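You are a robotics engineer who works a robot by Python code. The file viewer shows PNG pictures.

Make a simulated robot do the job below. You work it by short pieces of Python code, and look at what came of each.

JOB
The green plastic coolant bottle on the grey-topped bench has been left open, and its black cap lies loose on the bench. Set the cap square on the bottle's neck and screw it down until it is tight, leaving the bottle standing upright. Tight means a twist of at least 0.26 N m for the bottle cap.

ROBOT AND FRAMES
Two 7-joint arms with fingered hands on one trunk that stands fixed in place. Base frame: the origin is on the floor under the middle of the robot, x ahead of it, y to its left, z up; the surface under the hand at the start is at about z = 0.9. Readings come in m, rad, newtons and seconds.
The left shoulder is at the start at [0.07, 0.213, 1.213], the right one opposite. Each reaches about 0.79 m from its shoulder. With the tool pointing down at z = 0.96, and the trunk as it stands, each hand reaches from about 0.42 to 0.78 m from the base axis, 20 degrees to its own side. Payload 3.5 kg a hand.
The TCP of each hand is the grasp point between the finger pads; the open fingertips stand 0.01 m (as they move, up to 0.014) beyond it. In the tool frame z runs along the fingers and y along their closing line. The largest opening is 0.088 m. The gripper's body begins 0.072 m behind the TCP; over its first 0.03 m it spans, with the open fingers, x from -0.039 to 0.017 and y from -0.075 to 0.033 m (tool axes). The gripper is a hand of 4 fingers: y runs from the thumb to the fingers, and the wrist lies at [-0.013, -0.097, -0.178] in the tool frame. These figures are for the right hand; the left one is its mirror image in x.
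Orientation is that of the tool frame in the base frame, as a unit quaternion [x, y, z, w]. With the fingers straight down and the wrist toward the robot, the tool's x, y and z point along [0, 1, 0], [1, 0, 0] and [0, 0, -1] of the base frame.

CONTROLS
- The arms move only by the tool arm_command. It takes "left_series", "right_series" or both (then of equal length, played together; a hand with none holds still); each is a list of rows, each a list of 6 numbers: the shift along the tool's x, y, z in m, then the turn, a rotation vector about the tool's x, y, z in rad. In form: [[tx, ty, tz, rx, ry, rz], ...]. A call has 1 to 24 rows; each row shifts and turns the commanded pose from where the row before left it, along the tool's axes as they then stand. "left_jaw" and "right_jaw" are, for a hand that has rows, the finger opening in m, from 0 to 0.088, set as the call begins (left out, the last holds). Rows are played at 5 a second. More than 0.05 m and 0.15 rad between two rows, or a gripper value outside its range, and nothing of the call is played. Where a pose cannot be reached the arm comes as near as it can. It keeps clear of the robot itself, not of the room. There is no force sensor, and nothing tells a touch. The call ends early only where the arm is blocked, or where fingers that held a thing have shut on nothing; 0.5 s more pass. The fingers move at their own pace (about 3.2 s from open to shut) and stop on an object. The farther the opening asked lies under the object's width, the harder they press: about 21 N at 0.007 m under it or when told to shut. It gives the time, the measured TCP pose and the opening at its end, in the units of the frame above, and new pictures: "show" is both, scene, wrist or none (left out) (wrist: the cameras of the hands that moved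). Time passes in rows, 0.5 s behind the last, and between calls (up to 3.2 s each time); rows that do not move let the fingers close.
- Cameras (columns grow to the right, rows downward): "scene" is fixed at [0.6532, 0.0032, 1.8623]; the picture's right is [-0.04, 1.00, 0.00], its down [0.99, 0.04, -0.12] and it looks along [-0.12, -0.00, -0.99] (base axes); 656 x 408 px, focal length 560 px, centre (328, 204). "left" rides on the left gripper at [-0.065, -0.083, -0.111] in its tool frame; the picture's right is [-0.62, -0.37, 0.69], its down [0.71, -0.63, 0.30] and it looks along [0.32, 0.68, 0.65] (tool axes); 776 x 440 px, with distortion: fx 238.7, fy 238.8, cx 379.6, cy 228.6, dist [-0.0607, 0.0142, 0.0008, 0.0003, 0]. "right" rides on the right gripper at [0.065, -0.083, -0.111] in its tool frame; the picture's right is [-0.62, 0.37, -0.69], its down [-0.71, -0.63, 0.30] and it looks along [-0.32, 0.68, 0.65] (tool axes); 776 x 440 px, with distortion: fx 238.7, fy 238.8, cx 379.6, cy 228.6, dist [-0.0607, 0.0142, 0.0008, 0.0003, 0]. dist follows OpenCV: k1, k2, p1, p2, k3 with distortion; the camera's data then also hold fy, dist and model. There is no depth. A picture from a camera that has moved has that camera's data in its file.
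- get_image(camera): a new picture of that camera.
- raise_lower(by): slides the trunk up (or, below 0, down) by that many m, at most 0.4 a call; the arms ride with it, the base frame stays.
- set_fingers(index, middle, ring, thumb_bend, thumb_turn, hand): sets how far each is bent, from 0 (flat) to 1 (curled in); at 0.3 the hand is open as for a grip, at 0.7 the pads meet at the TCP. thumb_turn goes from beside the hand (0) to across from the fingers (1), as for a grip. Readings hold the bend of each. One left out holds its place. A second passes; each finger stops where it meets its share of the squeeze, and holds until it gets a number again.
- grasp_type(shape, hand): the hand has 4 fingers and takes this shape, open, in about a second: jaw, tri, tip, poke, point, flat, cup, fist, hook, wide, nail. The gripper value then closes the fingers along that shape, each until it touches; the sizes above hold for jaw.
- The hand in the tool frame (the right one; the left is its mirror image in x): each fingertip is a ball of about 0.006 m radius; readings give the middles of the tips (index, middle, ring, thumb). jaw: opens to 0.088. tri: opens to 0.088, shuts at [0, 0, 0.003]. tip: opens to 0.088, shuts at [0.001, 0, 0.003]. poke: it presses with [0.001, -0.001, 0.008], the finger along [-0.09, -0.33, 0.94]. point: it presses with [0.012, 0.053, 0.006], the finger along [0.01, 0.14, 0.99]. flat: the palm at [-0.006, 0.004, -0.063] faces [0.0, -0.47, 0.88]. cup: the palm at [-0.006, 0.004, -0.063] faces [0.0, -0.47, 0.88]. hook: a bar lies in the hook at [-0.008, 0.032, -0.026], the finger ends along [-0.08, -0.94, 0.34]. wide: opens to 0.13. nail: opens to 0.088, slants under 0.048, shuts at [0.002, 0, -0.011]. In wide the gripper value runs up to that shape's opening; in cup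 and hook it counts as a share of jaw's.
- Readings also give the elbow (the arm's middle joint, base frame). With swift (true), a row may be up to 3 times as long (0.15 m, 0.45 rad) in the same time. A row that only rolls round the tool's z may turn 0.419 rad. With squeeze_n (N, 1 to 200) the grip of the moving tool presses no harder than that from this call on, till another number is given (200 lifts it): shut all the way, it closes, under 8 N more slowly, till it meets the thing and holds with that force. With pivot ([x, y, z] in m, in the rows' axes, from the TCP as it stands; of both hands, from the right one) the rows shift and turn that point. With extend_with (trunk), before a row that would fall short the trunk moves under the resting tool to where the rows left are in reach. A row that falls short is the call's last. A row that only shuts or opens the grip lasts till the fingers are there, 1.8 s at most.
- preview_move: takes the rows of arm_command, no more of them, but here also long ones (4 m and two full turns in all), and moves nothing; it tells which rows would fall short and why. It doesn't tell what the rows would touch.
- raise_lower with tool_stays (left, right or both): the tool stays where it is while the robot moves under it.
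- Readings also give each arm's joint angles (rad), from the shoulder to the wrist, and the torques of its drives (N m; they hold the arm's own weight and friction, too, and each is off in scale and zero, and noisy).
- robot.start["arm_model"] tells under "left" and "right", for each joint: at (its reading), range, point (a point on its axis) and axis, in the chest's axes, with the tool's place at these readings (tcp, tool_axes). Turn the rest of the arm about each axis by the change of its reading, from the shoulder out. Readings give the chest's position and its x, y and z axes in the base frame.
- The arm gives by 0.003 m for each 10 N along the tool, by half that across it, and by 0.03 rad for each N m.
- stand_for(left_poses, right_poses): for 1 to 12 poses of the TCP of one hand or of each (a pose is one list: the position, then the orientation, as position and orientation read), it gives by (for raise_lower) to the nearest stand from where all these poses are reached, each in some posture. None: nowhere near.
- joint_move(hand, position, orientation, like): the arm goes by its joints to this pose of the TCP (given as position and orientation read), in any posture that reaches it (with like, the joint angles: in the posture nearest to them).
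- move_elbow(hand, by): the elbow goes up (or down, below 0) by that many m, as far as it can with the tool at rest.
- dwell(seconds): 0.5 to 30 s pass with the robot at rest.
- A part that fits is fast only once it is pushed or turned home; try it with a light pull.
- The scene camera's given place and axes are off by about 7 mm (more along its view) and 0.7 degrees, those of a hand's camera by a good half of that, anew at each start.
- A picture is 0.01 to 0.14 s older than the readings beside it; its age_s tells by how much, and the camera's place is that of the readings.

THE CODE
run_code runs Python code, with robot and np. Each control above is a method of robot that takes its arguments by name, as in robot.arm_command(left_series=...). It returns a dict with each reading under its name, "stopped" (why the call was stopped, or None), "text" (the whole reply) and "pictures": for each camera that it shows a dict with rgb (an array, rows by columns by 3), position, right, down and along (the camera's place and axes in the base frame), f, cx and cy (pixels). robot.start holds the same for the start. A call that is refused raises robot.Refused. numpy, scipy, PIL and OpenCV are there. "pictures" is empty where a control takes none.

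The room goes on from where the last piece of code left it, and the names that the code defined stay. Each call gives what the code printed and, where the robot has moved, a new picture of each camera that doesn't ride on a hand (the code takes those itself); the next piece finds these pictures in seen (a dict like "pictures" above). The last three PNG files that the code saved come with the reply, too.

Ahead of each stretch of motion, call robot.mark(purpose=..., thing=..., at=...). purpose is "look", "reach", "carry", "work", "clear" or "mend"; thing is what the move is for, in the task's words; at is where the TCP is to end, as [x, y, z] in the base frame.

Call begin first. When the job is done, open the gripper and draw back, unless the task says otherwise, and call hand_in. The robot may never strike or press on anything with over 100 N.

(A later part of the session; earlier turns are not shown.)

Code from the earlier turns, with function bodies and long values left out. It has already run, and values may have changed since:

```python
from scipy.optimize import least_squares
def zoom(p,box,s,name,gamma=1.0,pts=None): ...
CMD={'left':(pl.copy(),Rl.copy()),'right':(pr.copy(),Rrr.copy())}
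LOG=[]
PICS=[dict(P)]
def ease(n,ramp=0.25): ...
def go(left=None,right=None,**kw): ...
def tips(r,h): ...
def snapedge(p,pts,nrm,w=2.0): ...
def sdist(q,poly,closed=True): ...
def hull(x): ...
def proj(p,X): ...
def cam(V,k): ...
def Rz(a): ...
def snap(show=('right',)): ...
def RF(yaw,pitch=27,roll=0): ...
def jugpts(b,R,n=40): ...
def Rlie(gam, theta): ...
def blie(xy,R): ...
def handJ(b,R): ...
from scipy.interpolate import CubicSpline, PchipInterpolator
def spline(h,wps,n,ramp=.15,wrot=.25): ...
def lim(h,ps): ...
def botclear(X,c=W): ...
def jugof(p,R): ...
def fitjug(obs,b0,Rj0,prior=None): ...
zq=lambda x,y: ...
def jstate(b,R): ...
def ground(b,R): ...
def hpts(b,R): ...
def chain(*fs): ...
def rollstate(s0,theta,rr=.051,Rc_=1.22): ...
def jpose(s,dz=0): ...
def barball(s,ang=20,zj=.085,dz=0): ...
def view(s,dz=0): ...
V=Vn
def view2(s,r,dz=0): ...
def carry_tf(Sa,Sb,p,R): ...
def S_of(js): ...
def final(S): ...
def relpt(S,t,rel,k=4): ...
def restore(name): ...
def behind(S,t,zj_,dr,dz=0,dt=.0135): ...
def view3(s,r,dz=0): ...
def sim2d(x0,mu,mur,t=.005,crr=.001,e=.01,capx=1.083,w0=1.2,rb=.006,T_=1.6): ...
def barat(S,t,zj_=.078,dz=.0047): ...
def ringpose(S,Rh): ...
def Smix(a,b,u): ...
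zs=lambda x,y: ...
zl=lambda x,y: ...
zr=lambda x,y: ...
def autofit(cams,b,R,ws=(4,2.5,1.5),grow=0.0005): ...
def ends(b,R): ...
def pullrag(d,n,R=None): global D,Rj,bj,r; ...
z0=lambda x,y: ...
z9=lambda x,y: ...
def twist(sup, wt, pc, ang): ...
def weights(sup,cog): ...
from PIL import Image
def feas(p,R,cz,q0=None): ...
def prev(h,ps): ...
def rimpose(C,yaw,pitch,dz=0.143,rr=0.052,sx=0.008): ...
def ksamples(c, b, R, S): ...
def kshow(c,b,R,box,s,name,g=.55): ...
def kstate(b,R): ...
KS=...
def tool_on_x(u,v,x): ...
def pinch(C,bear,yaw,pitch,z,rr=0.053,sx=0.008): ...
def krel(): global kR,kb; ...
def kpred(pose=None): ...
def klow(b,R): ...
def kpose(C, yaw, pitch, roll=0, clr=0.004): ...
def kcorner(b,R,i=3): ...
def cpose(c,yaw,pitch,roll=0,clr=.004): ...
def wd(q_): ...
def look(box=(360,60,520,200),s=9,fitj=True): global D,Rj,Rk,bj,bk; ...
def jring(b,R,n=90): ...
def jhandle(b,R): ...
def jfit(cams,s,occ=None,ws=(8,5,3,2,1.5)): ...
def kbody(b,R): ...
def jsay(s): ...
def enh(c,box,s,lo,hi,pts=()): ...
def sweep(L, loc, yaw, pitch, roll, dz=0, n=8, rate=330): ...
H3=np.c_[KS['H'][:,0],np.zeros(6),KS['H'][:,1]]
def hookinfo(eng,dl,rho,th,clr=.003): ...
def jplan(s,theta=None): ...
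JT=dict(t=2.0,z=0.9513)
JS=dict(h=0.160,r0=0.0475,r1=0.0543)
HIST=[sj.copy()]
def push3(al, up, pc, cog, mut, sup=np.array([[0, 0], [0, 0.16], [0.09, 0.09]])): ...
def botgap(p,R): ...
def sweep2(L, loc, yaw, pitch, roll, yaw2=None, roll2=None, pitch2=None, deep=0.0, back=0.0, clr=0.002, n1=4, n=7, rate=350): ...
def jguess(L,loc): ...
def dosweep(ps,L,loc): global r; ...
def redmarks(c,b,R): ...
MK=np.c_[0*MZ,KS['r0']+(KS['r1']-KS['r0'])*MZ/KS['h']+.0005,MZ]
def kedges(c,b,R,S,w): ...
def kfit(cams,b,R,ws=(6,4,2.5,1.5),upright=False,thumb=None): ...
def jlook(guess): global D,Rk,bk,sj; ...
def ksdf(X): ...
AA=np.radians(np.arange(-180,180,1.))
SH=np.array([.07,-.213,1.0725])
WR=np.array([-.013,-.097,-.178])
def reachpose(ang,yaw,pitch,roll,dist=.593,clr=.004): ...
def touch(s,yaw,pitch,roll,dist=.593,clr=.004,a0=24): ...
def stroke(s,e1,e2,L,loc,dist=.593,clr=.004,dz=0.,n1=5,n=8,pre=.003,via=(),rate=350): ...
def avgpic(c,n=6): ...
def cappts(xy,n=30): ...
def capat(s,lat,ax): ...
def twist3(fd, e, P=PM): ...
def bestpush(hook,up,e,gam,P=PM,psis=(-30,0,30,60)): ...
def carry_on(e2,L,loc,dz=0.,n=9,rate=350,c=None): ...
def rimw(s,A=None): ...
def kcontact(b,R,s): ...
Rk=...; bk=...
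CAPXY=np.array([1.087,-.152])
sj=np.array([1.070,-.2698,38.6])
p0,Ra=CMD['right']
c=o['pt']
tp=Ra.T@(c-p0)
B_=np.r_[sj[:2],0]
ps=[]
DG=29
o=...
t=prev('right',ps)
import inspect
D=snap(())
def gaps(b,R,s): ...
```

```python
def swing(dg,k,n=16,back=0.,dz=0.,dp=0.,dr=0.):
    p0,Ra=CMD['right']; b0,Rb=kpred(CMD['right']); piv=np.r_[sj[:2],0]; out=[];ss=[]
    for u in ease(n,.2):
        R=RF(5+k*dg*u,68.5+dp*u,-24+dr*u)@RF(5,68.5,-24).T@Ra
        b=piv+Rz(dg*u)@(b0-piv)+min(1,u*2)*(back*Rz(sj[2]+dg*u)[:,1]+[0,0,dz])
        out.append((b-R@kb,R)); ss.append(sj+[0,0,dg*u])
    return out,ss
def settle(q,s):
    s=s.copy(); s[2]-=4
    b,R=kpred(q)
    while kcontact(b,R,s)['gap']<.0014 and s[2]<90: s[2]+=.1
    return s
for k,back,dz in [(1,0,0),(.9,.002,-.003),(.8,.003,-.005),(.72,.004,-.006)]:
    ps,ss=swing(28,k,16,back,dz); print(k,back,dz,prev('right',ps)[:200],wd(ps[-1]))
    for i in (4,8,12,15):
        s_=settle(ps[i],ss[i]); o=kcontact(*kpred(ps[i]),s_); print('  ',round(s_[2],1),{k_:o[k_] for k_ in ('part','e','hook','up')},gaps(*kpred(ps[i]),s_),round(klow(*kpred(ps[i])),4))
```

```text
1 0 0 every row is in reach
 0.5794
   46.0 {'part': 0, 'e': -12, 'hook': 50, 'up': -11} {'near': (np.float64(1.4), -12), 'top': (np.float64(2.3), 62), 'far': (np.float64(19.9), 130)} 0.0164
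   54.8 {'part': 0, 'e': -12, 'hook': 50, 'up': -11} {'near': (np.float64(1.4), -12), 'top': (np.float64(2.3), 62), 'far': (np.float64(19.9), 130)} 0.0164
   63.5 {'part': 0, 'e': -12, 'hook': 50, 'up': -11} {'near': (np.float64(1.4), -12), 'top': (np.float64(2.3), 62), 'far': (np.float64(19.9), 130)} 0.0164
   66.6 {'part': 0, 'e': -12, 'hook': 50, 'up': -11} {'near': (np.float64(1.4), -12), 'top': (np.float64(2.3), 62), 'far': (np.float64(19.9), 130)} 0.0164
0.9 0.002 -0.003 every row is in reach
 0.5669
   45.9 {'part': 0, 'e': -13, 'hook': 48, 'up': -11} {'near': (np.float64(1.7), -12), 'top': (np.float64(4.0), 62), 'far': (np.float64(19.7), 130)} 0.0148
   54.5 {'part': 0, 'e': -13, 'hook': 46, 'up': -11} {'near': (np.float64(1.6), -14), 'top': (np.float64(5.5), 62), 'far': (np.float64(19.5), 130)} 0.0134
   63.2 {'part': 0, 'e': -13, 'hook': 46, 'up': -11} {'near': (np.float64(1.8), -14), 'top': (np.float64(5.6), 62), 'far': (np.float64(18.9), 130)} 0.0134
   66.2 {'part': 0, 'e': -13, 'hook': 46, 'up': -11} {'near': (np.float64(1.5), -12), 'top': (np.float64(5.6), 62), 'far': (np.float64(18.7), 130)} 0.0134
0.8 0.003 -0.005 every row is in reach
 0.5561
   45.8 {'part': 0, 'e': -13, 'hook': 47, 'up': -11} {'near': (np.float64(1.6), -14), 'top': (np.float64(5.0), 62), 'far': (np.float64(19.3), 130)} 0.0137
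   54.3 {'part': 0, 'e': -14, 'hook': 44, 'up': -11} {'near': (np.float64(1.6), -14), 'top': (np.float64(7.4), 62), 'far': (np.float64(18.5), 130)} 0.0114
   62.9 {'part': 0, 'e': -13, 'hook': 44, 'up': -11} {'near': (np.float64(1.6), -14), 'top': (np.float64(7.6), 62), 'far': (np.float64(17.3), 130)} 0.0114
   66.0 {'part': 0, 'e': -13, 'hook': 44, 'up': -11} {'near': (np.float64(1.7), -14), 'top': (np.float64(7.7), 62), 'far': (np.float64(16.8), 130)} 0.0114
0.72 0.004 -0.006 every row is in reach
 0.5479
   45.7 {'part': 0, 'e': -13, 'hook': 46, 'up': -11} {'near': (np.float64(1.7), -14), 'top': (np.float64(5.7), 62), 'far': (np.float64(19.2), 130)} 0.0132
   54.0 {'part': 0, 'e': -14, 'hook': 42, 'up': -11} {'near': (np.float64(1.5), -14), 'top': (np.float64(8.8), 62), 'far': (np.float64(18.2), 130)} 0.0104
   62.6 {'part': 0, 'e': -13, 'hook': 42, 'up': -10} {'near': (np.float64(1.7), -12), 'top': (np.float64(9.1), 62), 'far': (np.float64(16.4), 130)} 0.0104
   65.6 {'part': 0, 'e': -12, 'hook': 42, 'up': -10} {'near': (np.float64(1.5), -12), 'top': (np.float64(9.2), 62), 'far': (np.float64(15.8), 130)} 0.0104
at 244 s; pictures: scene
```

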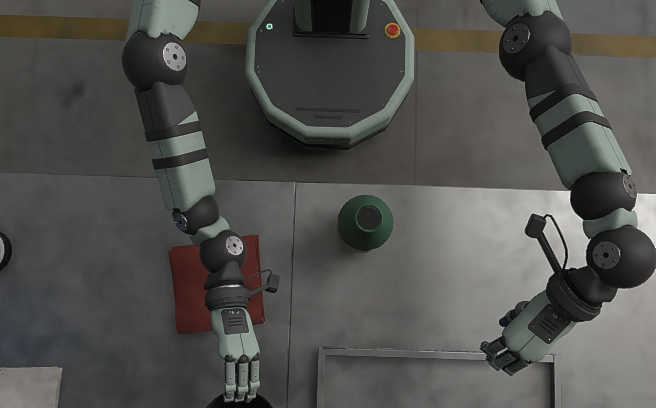

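```python
ps,ss=swing(14,1.,9,.001,-.002)
print(lim('right',ps),prev('right',ps))
robot.mark(purpose='mend',thing='clear jug, to fetch the black cap',at=ps[-1][0].tolist())
r=go(right=ps)
D=snap(())
bk,Rk,e_,n_=kfit([D['right'],D['scene'],D['left']],*kpred(),ws=(12,8,6,4,3,2.5),thumb=tips(LOG[-1],'right')[3]); print(kstate(bk,Rk),kstate(*kpred()),e_,n_)
sg=ss[-1].copy(); b_,R_=jplan(sg,107); P_=np.vstack([jring(b_,R_,40),jhandle(b_,R_)[::3],cappts(CAPXY)[::4]])
zoom(D['left'],(390,60,520,180),10,'l.png',.5,proj(D['left'],P_))
zoom(D['right'],(150,270,380,440),6,'r.png',.55,proj(D['right'],P_))
```

```text
(np.float64(0.01), np.float64(0.034)) every row is in reach

t 246.3 stopped None chest [0.0056, -0.0001, 1.0737]
right [ 0.7967 -0.1698  1.0359] err mm [-1.   1.5 -1.1] rot [ 0.0025 -0.0035  0.0033] w 0.0067 bend [0.63, 0.69, 0.65, 0.72, 1.0]
   tips [[0.0072, 0.0142, 0.0023], [-0.0081, 0.0074, 0.0032], [-0.0217, 0.013, -0.0002], [0.0013, -0.0029, 0.0017]]
   q [1.798, 0.36, 0.449, 0.859, -0.787, 0.372, -1.251] tau [19.54, 0.49, 4.87, -6.21, -1.9, 1.32, -0.04]
('base', array([ 0.9132, -0.1624,  0.9392]), 'yaw 26.5 bottom-away 24.6 top-left 16.2') ('base', array([ 0.9144, -0.1618,  0.9391]), 'yaw 28.6 bottom-away 23.9 top-left 17.2') 0.33 [33, 11, 89]
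at 246 s; pictures: scene, l.png, r.png
```

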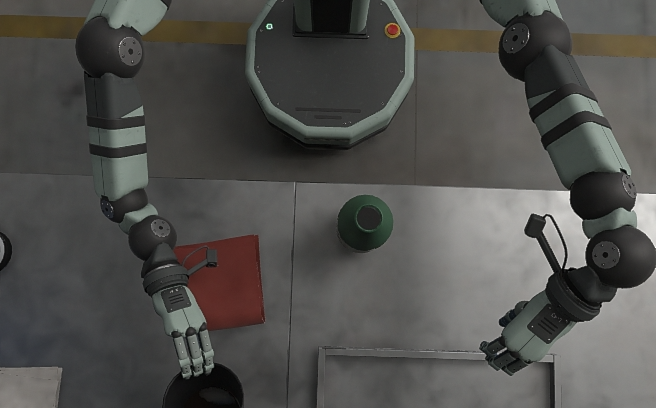

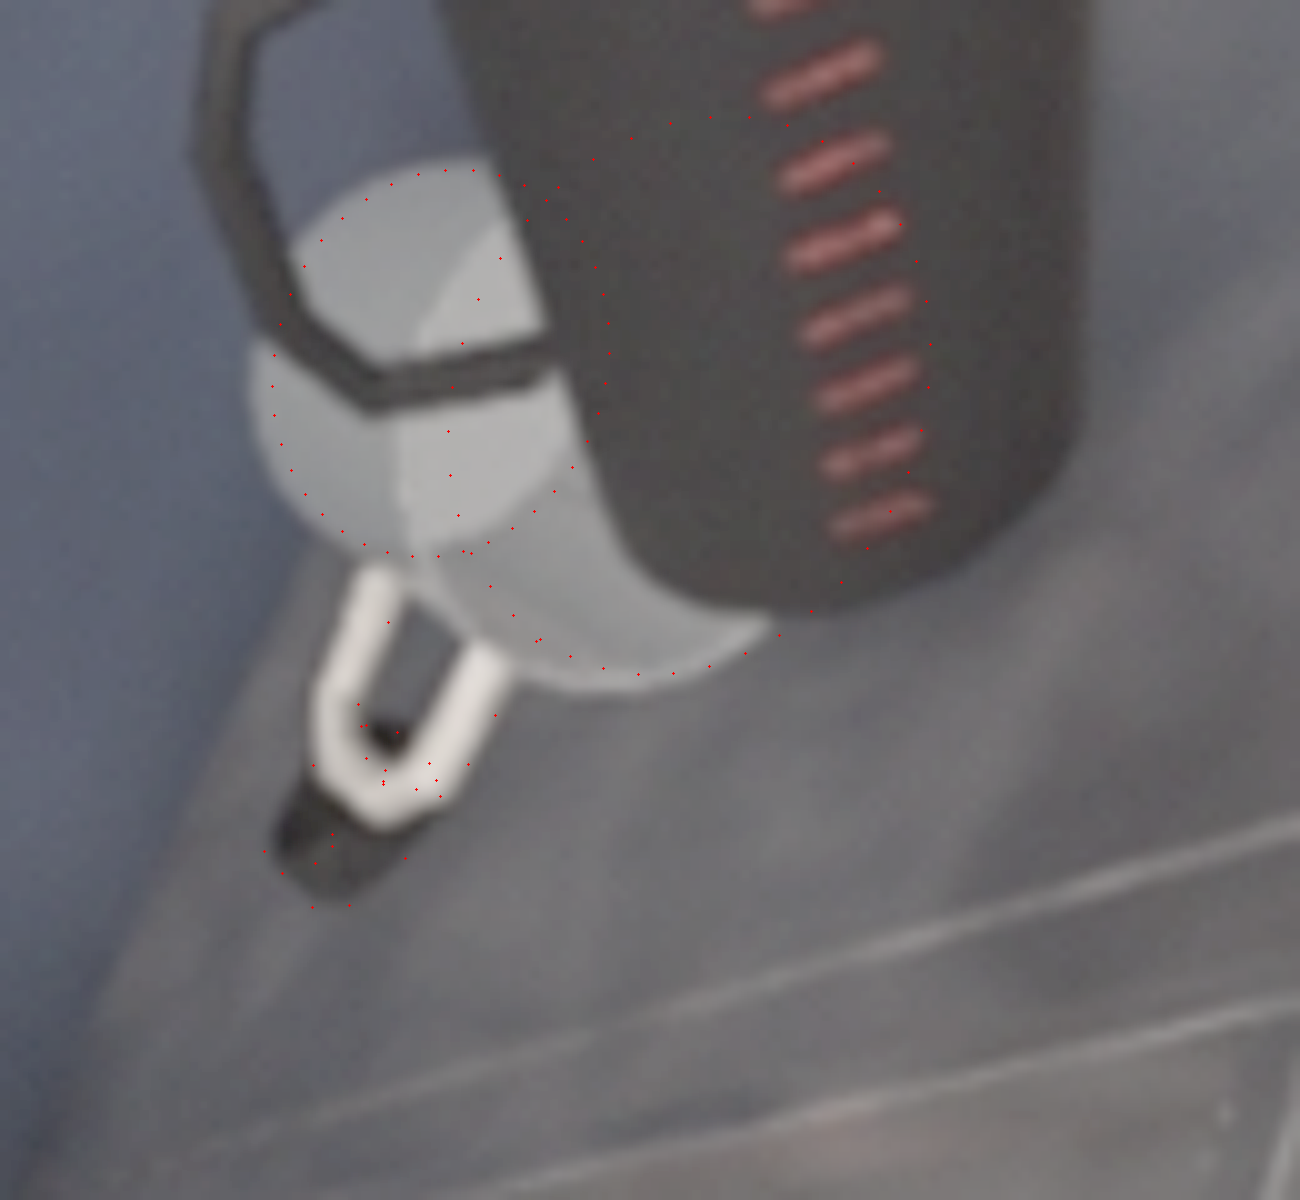

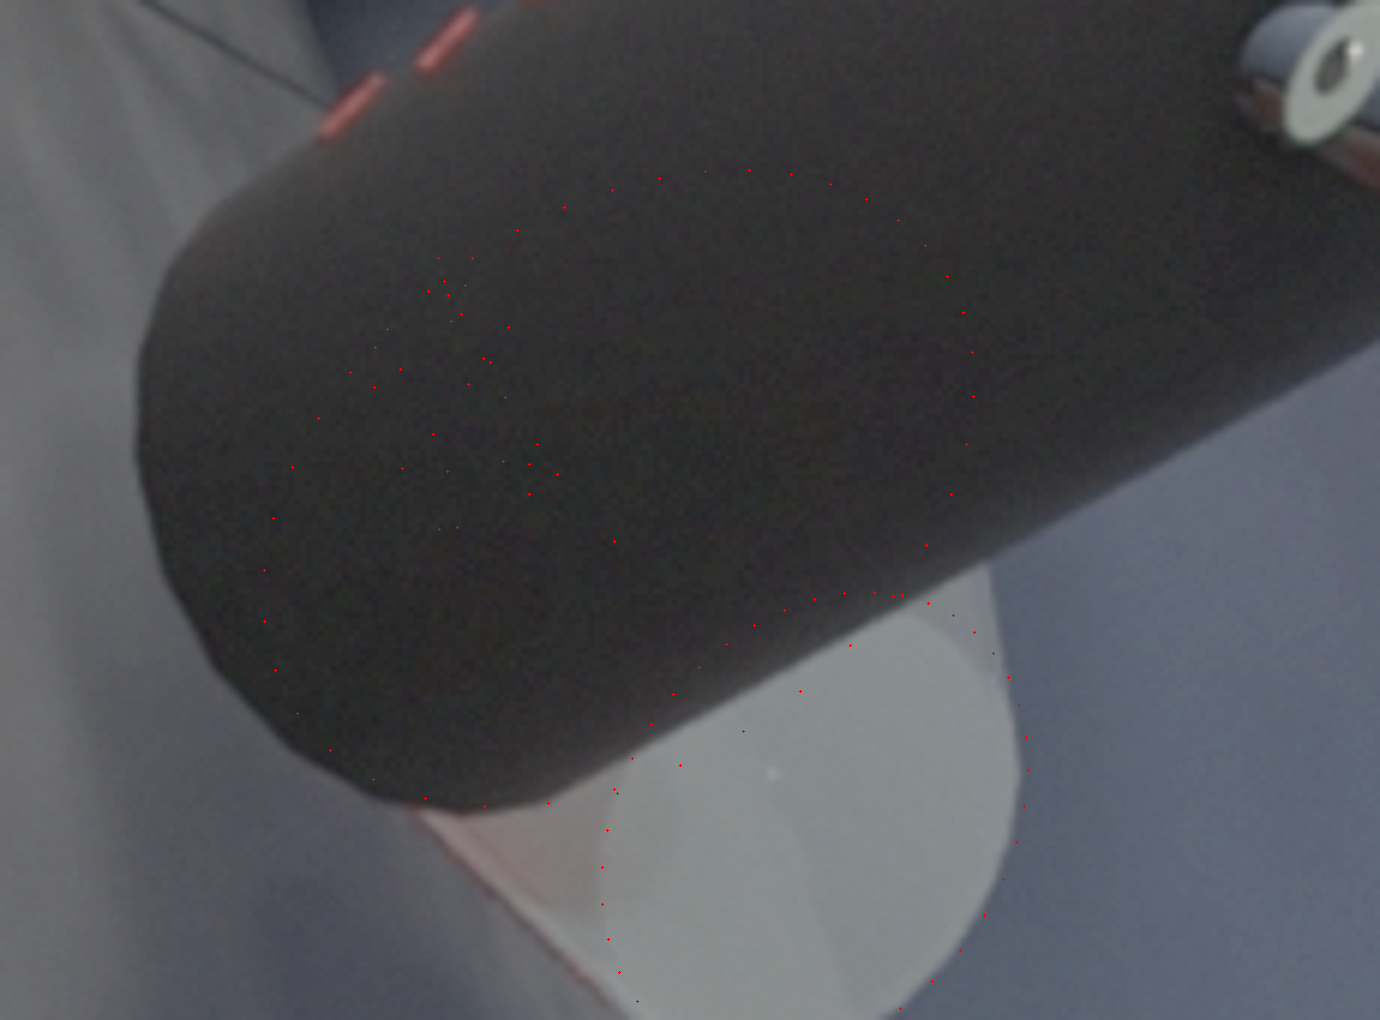

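```python
s_,e_,n_=jfit([D['left'],D['right']],sg,occ=kbody(bk,Rk),ws=(4,3,2,1.5)); print(jsay(s_),e_,n_)
print(kcontact(bk,Rk,s_),gaps(bk,Rk,s_))
b_,R_=jplan(s_,107); P_=np.vstack([jring(b_,R_,60),jhandle(b_,R_)[::2],cappts(CAPXY)[::2]])
zoom(D['left'],(400,65,500,165),12,'l.png',.5,proj(D['left'],P_))
zoom(D['right'],(190,340,340,440),9,'r.png',.55,proj(D['right'],P_))
```

```text
('base', array([ 1.0781, -0.2719]), 'gam 51.1', 'mouth', array([ 0.9537, -0.1714]), 'near rim', array([ 0.9196, -0.2137])) 0.39 [69, 18]
{'gap': np.float64(0.0029364793417018756), 'part': 0, 'e': -8, 'hook': 34, 'up': -6, 'pt': array([ 0.9211, -0.2129,  0.9462]), 'local': array([-0.0109, -0.0504, -0.0012])} {'near': (np.float64(3.0), -8), 'top': (np.float64(12.7), 62), 'far': (np.float64(28.8), 130)}
at 246 s; pictures: l.png, r.png
```

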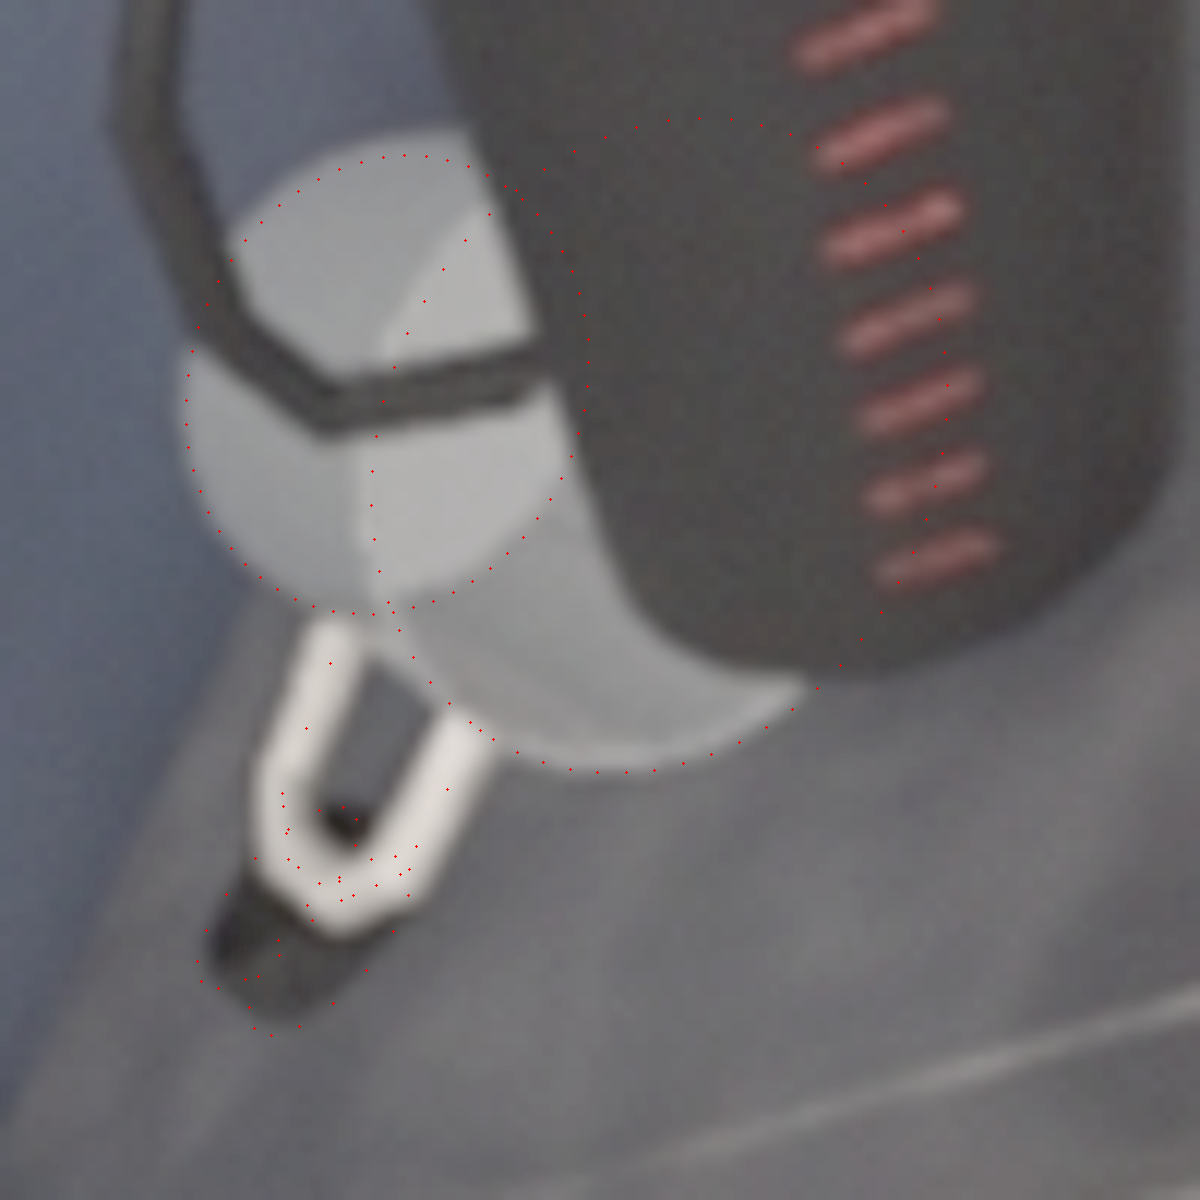

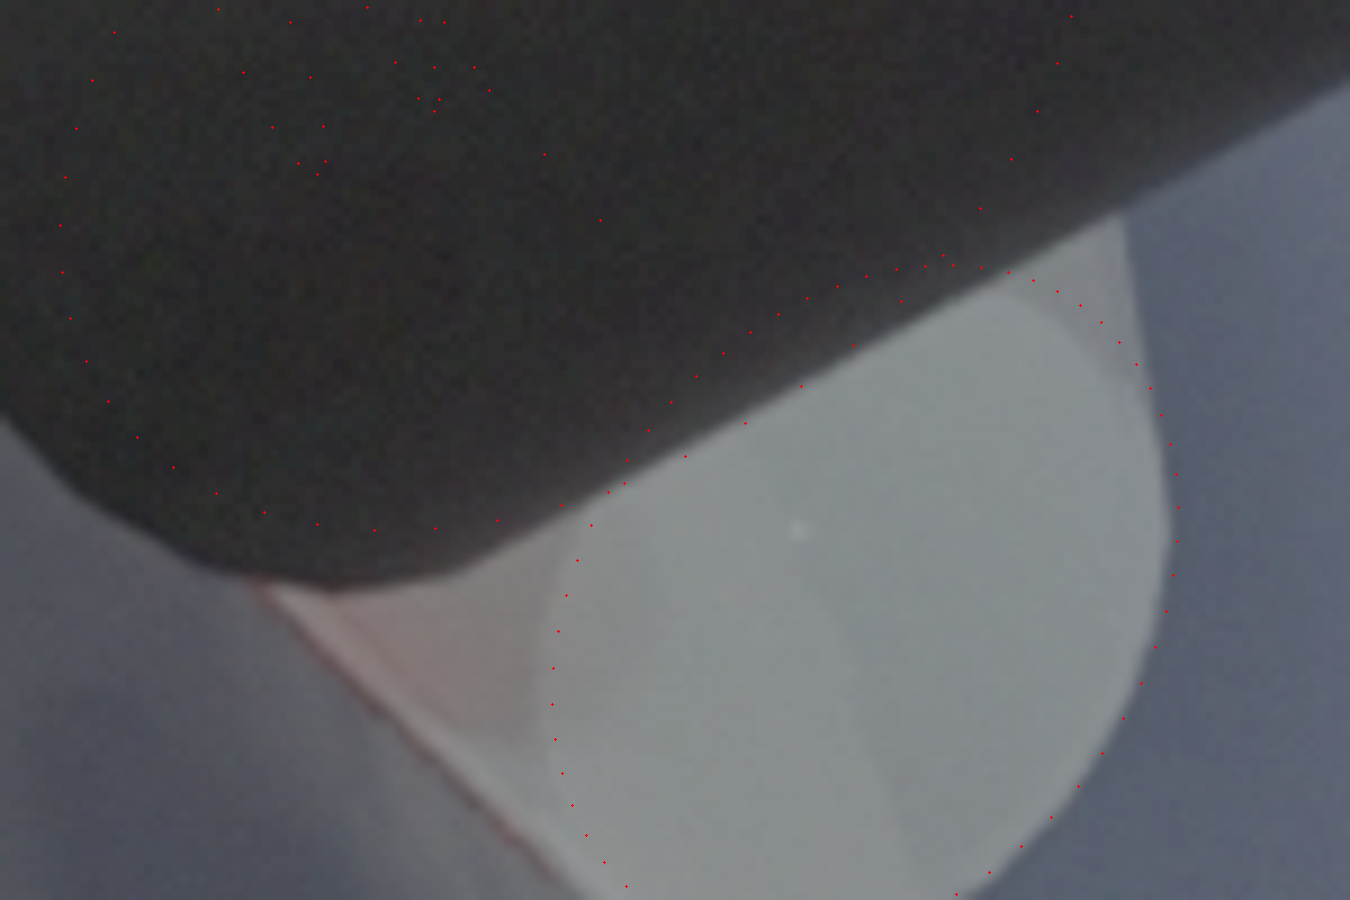

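```python
def poly(c,pts,o,z,w=1.5,step=2.):
    q=np.array(pts,float)/z+o; d=np.r_[0,np.cumsum(np.linalg.norm(np.diff(q,axis=0),axis=1))]; f=PchipInterpolator(d,q); u=np.arange(0,d[-1],step); t=f(u,1); n=np.c_[t[:,1],-t[:,0]]
    return snapedge(c,f(u),n,w)
L_=avgpic('left'); R__=avgpic('right')
oL=np.array([400,65]); oR=np.array([190,340])
eLs=np.vstack([poly(L_,p_,oL,12) for p_ in ([(190,350),(183,400),(195,480),(225,550),(270,595),(300,610)],[(240,232),(280,185),(340,150),(400,132),(455,127)],[(510,742),(560,765),(620,773),(690,760),(750,730),(790,697)],[(385,665),(435,702)])])
eLm=np.vstack([poly(L_,p_,oL,12) for p_ in ([(355,460),(360,520),(372,580)],[(385,335),(420,275),(460,228),(485,205)])])
eRs=np.vstack([poly(R__,p_,oR,9) for p_ in ([(280,605),(400,720),(520,835),(570,888)],[(1123,235),(1145,380),(1168,510)],[(1168,560),(1150,660),(1110,760),(1050,840),(1005,880)])])
def resj(x,dz=0):
    b,R=jplan(x[:3]); b=b+[0,0,dz]; P_=jring(b,R)
    return [sdist(eLs,hull(proj(L_,P_))),sdist(eLm,hull(proj(L_,P_[:90]))),sdist(eRs,hull(proj(R__,P_)))]
for name,wts in dict(both=(1,.5,1),left=(1,.5,0),right=(0.02,0,1)).items():
    s2=least_squares(lambda x:np.concatenate([w*e for w,e in zip(wts,resj(x))]),sg,x_scale=[.003,.003,1]).x
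    print(name,jsay(s2),[(e.mean().round(2),e.std().round(2)) for e in resj(s2)],gaps(bk,Rk,s2),kcontact(bk,Rk,s2)['hook'])
```

```text
both ('base', array([ 1.0737, -0.2703]), 'gam 52.0', 'mouth', array([ 0.9476, -0.172 ]), 'near rim', array([ 0.9142, -0.2148])) [(np.float64(-0.88), np.float64(0.68)), (np.float64(-2.91), np.float64(0.58)), (np.float64(-0.05), np.float64(1.52))] {'near': (np.float64(2.7), -12), 'top': (np.float64(8.9), 62), 'far': (np.float64(24.0), 130)} 41
left ('base', array([ 1.0805, -0.2771]), 'gam 49.7', 'mouth', array([ 0.9585, -0.1737]), 'near rim', array([ 0.9234, -0.2151])) [(np.float64(-0.21), np.float64(0.35)), (np.float64(-0.24), np.float64(0.35)), (np.float64(0.43), np.float64(2.65))] {'near': (np.float64(5.6), -8), 'top': (np.float64(17.0), 62), 'far': (np.float64(34.1), 130)} 30
right ('base', array([ 1.0545, -0.263 ]), 'gam 49.9', 'mouth', array([ 0.9322, -0.16  ]), 'near rim', array([ 0.8972, -0.2015])) [(np.float64(-1.83), np.float64(2.42)), (np.float64(-6.01), np.float64(0.5)), (np.float64(0.31), np.float64(0.91))] {'near': (np.float64(-11.0), 24), 'top': (np.float64(-9.7), 62), 'far': (np.float64(9.1), 130)} 21
at 246 s; pictures: none, as the robot has not moved
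```

```python
kprev=len(PICS)-2
Lp=cam(V,(kprev,'left')); Rp=cam(V,(kprev,'right'))
def jov(s,th=107,n=60):
    b_,R_=jplan(s,th); return np.vstack([jring(b_,R_,n),jhandle(b_,R_),cappts(CAPXY)[::2]])
a=zoom(Lp,(400,70,480,160),9,None,.6,proj(Lp,jov(sj))); s2=np.array([1.0737,-.2703,52.])
b=zoom(L_,(400,70,480,160),9,None,.6,proj(L_,jov(s2)))
Image.fromarray(np.hstack([a,b])).save('l.png')
a=zoom(Rp,(185,350,325,440),8,None,.6,proj(Rp,jov(sj))); b=zoom(R__,(205,350,345,440),8,None,.6,proj(R__,jov(s2)))
Image.fromarray(np.vstack([a,b])).save('r.png')
print(Lp['position'],L_['position'],R__['position'])
```

```text
[0.6008 0.2577 1.1862] [0.6004 0.255  1.1855] [ 0.6593 -0.167   0.9739]
at 246 s; pictures: l.png, r.png
```

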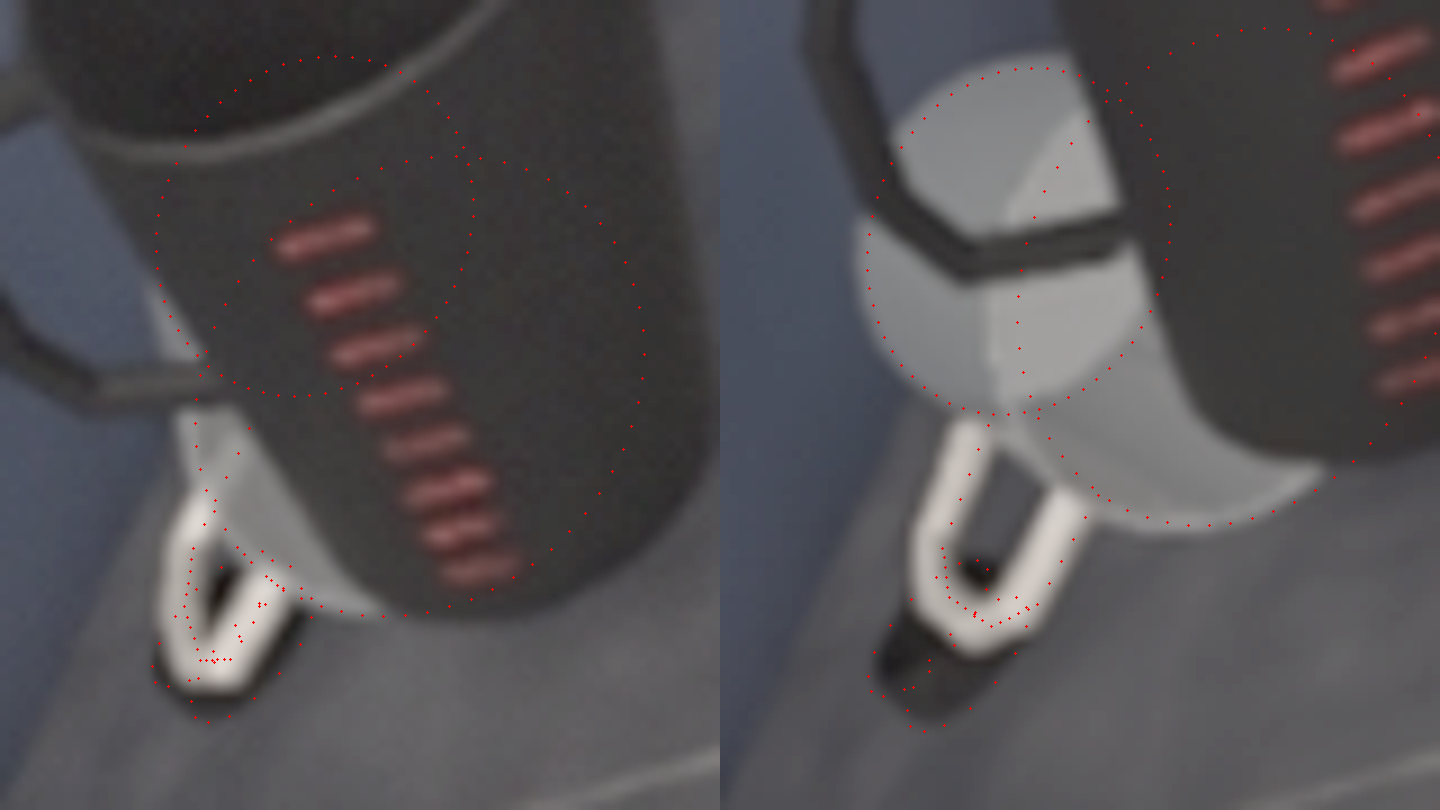

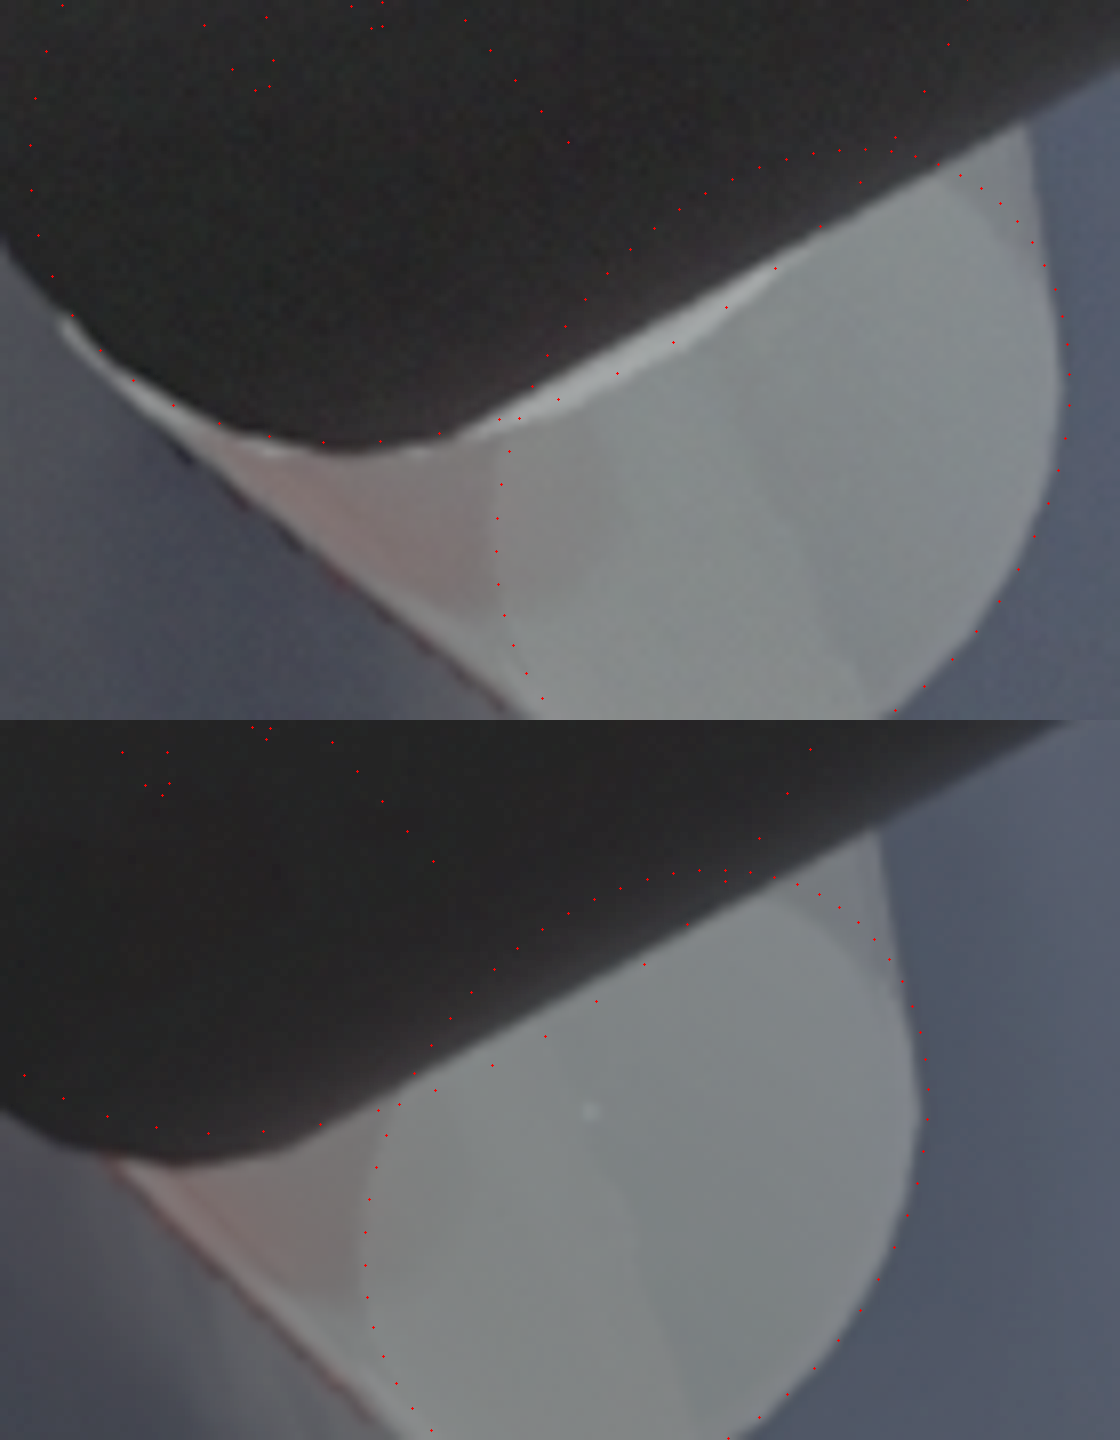

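```python
sj=np.array([1.0795,-.276,50.]); HIST.append(sj.copy())
p0,Ra=CMD['right']
q1=(p0+np.array([-.02,.02,.002]),Ra)
q2=kpose((.835,-.20),-8,47,-9,.02)
ps=spline('right',[q1,q2],12,ramp=.25,wrot=.15)
print(lim('right',ps),prev('right',ps),kstate(*kpred(q2)))
print([round(kcontact(*kpred(q),sj)['gap'],3) for q in ps],[round(klow(*kpred(q)),3) for q in ps],min(botgap(*q)[0] for q in ps))
```

```text
(np.float64(0.013), np.float64(0.145)) every row is in reach
 ('base', array([ 0.835 , -0.2   ,  0.9257]), 'yaw -9.1 bottom-away 5.0 top-left 0.2')
[np.float64(0.006), np.float64(0.015), np.float64(0.027), np.float64(0.03), np.float64(0.029), np.float64(0.028), np.float64(0.026), np.float64(0.025), np.float64(0.018), np.float64(0.008), np.float64(0.006), np.float64(0.007)] [np.float64(0.015), np.float64(0.015), np.float64(0.016), np.float64(0.017), np.float64(0.018), np.float64(0.018), np.float64(0.018), np.float64(0.018), np.float64(0.018), np.float64(0.019), np.float64(0.02), np.float64(0.02)] 0.114
at 246 s; pictures: scene
```

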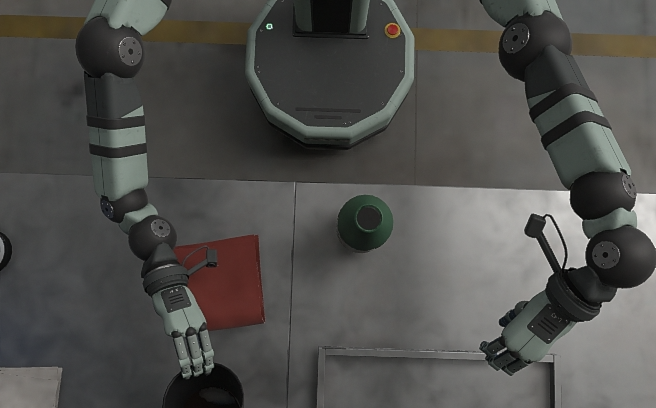

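```python
q2=kpose((.805,-.25),-19,46,-9,.03)
qm=kpose((.835,-.18),4,55,-15,.025)
ps=spline('right',[q1,qm,q2],16,ramp=.25,wrot=.15)
t=prev('right',ps); print(lim('right',ps),t,kstate(*kpred(q2)))
g_=[round(kcontact(*kpred(q),sj)['gap'],3) for q in ps]; print(g_,min(klow(*kpred(q)) for q in ps),min(botgap(*q)[0] for q in ps))
if 'every' in t and min(g_[2:])>.012:
    robot.mark(purpose='mend',thing='clear jug, to fetch the black cap',at=ps[-1][0].tolist())
    r=go(right=ps); D=snap(())
    bk,Rk,e_,n_=kfit([D['right'],D['scene'],D['left']],*kpred(),ws=(12,8,6,4,3,2.5),thumb=tips(LOG[-1],'right')[3]); print(kstate(bk,Rk),kstate(*kpred()),e_,n_)
    s_,e_,n_=jfit([D['left'],D['right']],sj,occ=kbody(bk,Rk),ws=(6,4,3,2,1.5)); print(jsay(s_),e_,n_)
    P_=np.vstack([jov(s_),kbody(bk,Rk)[::3],bk+H3@Rk.T,bk+MK@Rk.T])
    zoom(D['left'],(400,0,580,165),7,'l.png',.55,proj(D['left'],P_))
    zoom(D['right'],(140,180,440,440),4,'r.png',.55,proj(D['right'],P_))
    zoom(D['scene'],(90,280,250,408),7,'s.png',.55,proj(D['scene'],P_))
```

```text
(np.float64(0.011), np.float64(0.119)) every row is in reach
 ('base', array([ 0.805 , -0.25  ,  0.9349]), 'yaw -20.3 bottom-away 4.0 top-left 0.3')
[np.float64(0.005), np.float64(0.011), np.float64(0.021), np.float64(0.029), np.float64(0.032), np.float64(0.034), np.float64(0.038), np.float64(0.044), np.float64(0.037), np.float64(0.031), np.float64(0.028), np.float64(0.036), np.float64(0.05), np.float64(0.063), np.float64(0.071), np.float64(0.074)] 0.014411880975614078 0.115
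t 250.5 stopped None chest [0.0054, -0.0, 1.0733]
right [ 0.7469 -0.2189  1.0714] err mm [ 0.8  0.5 -0.9] rot [ 0.0031 -0.0011  0.002 ] w 0.0059 bend [0.62, 0.7, 0.68, 0.72, 1.0]
   tips [[0.0058, 0.0148, 0.0038], [-0.0075, 0.006, 0.0033], [-0.0226, 0.01, -0.0002], [0.0013, -0.0029, 0.0017]]
   q [2.054, 0.403, 1.098, 1.29, 0.805, 0.84, -0.707] tau [17.58, -0.08, 6.14, -3.83, -1.1, 1.58, -0.02]
('base', array([ 0.8059, -0.2563,  0.9372]), 'yaw -25.9 bottom-away 6.2 top-left -0.0') ('base', array([ 0.806, -0.249,  0.934]), 'yaw -20.2 bottom-away 4.0 top-left 0.1') 0.48 [42, 27, 34]
('base', array([ 1.0742, -0.27  ]), 'gam 50.5', 'mouth', array([ 0.9509, -0.1682]), 'near rim', array([ 0.9164, -0.21  ])) 0.6 [150, 150]
at 250 s; pictures: scene, l.png, r.png, s.png
```

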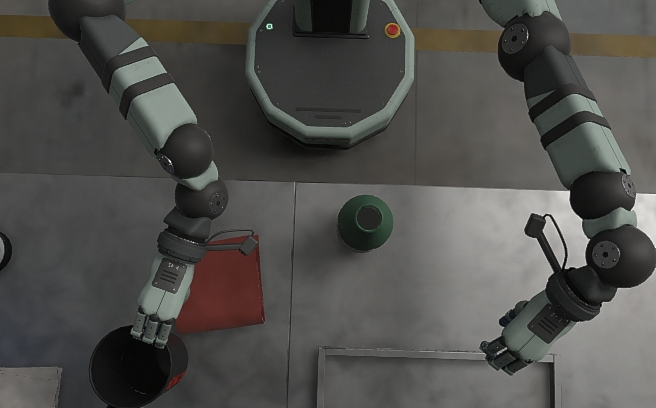

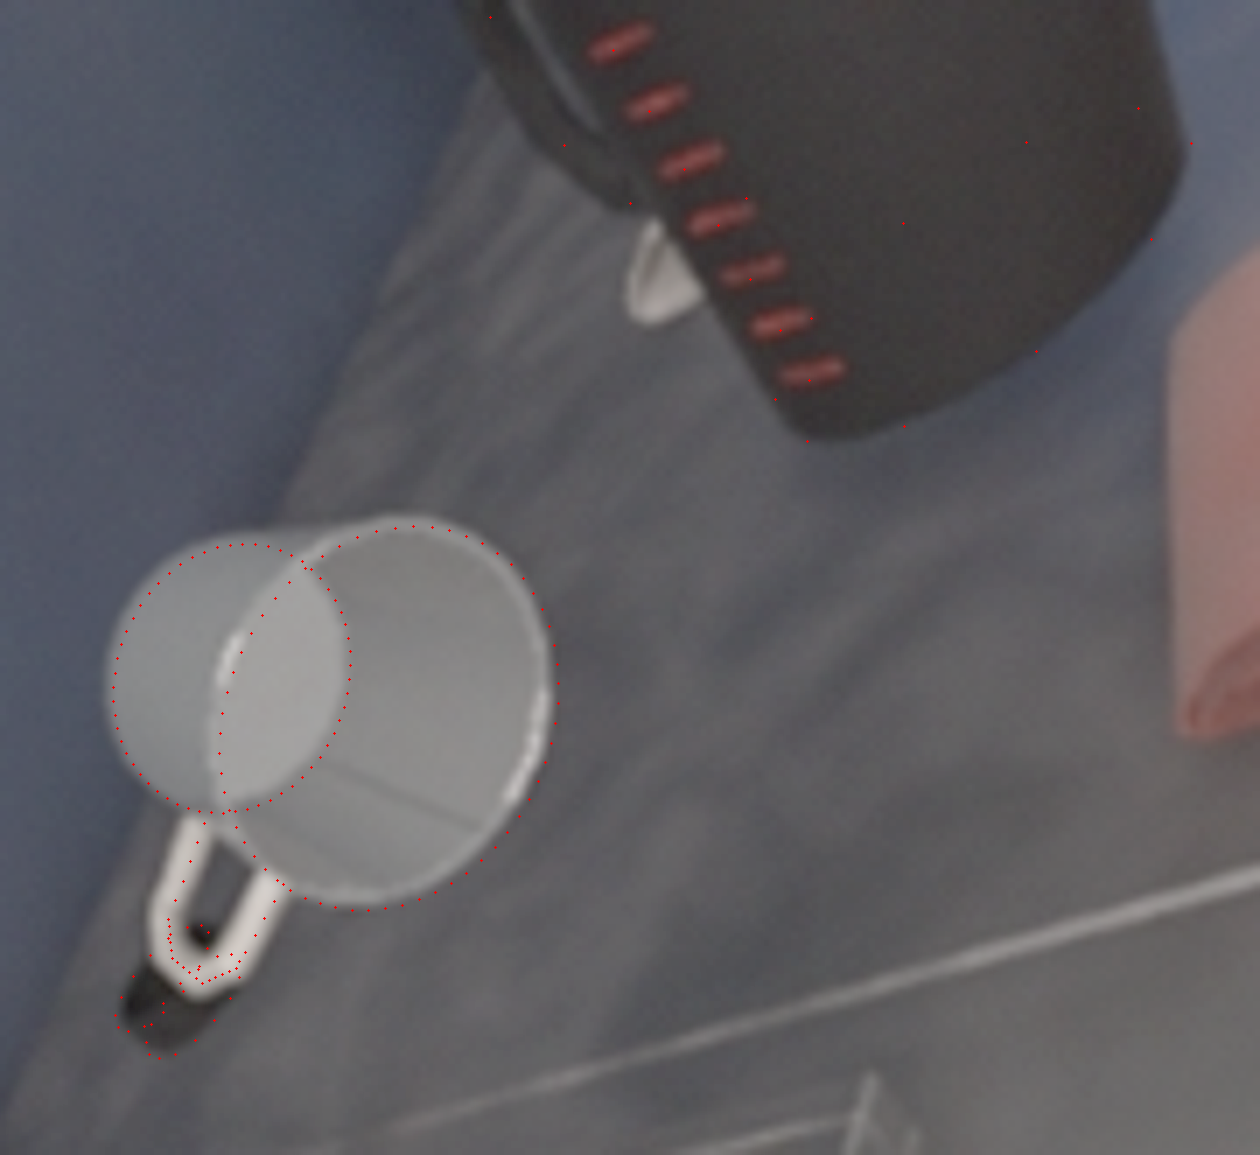

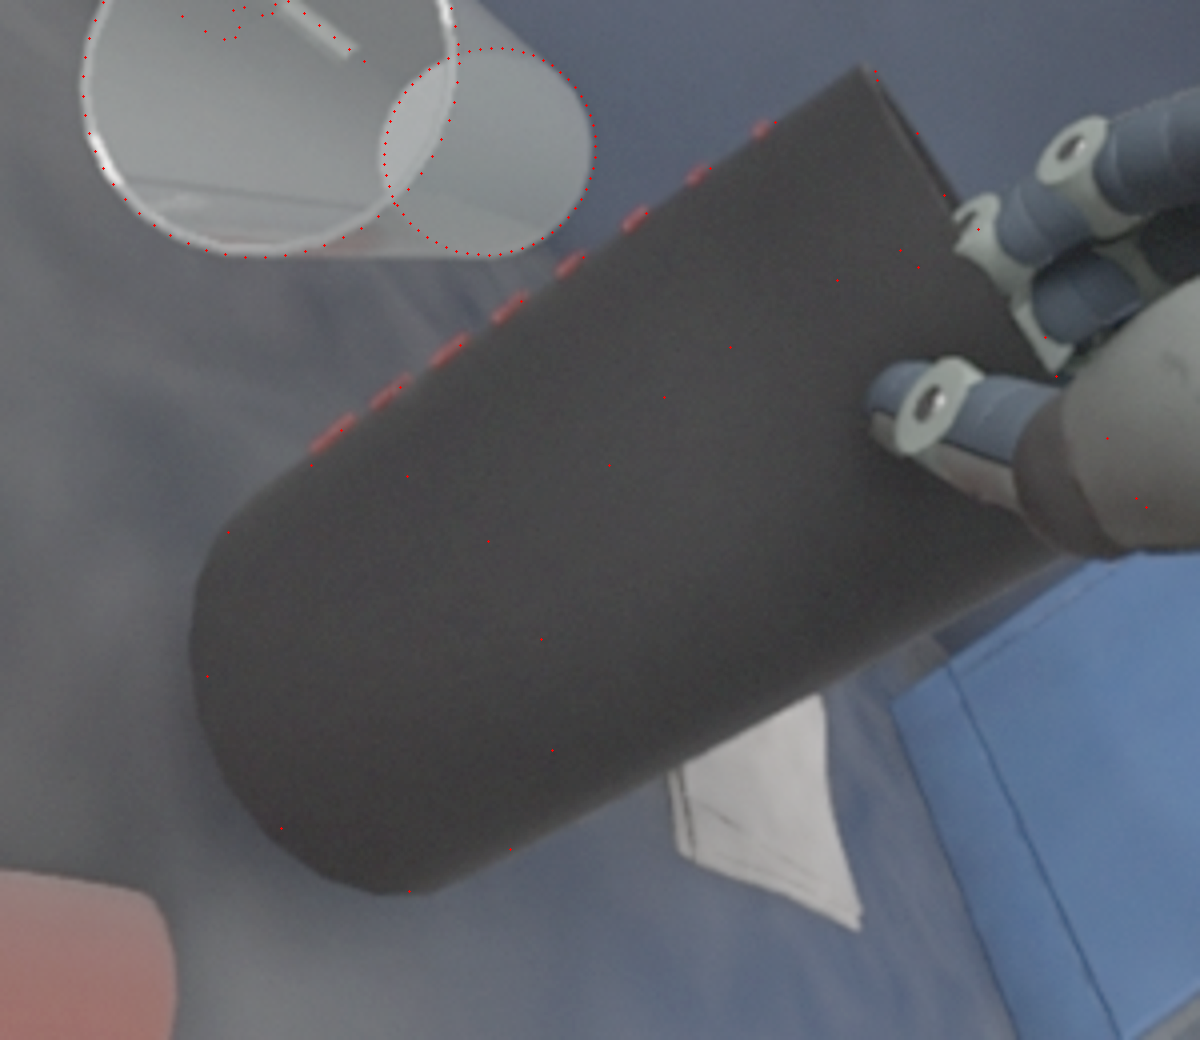

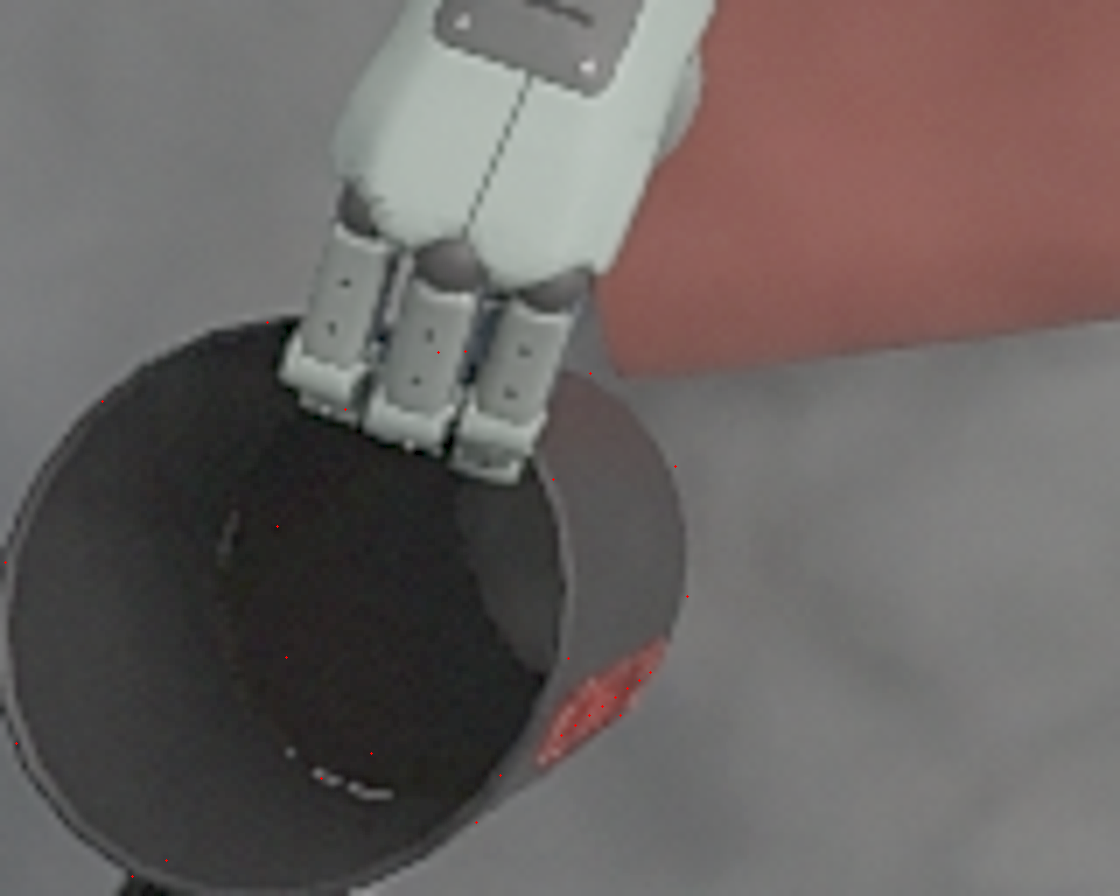

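```python
sj=s_.copy(); HIST[-1]=sj.copy()
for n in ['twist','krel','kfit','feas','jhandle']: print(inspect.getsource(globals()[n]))
krel(); print(kb,kstate(*kpred()))
print(SH,WR)
for j in robot.start['arm_model']['right']['joints'] if 'joints' in robot.start['arm_model']['right'] else robot.start['arm_model']['right']: print(j)
```

```text
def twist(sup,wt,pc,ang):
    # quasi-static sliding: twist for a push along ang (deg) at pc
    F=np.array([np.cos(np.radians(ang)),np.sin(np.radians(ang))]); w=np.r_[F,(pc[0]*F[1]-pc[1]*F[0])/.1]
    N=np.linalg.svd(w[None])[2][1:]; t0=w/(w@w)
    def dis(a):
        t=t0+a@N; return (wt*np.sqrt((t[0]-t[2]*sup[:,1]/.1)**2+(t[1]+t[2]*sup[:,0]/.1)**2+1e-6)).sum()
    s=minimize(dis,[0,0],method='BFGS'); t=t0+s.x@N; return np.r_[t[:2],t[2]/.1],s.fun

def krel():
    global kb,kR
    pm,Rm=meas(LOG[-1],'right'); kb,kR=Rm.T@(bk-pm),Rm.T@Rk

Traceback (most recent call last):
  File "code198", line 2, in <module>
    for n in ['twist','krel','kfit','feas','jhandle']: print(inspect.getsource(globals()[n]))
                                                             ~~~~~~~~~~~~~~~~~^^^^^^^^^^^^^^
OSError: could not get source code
at 250 s; pictures: none, as the robot has not moved
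```

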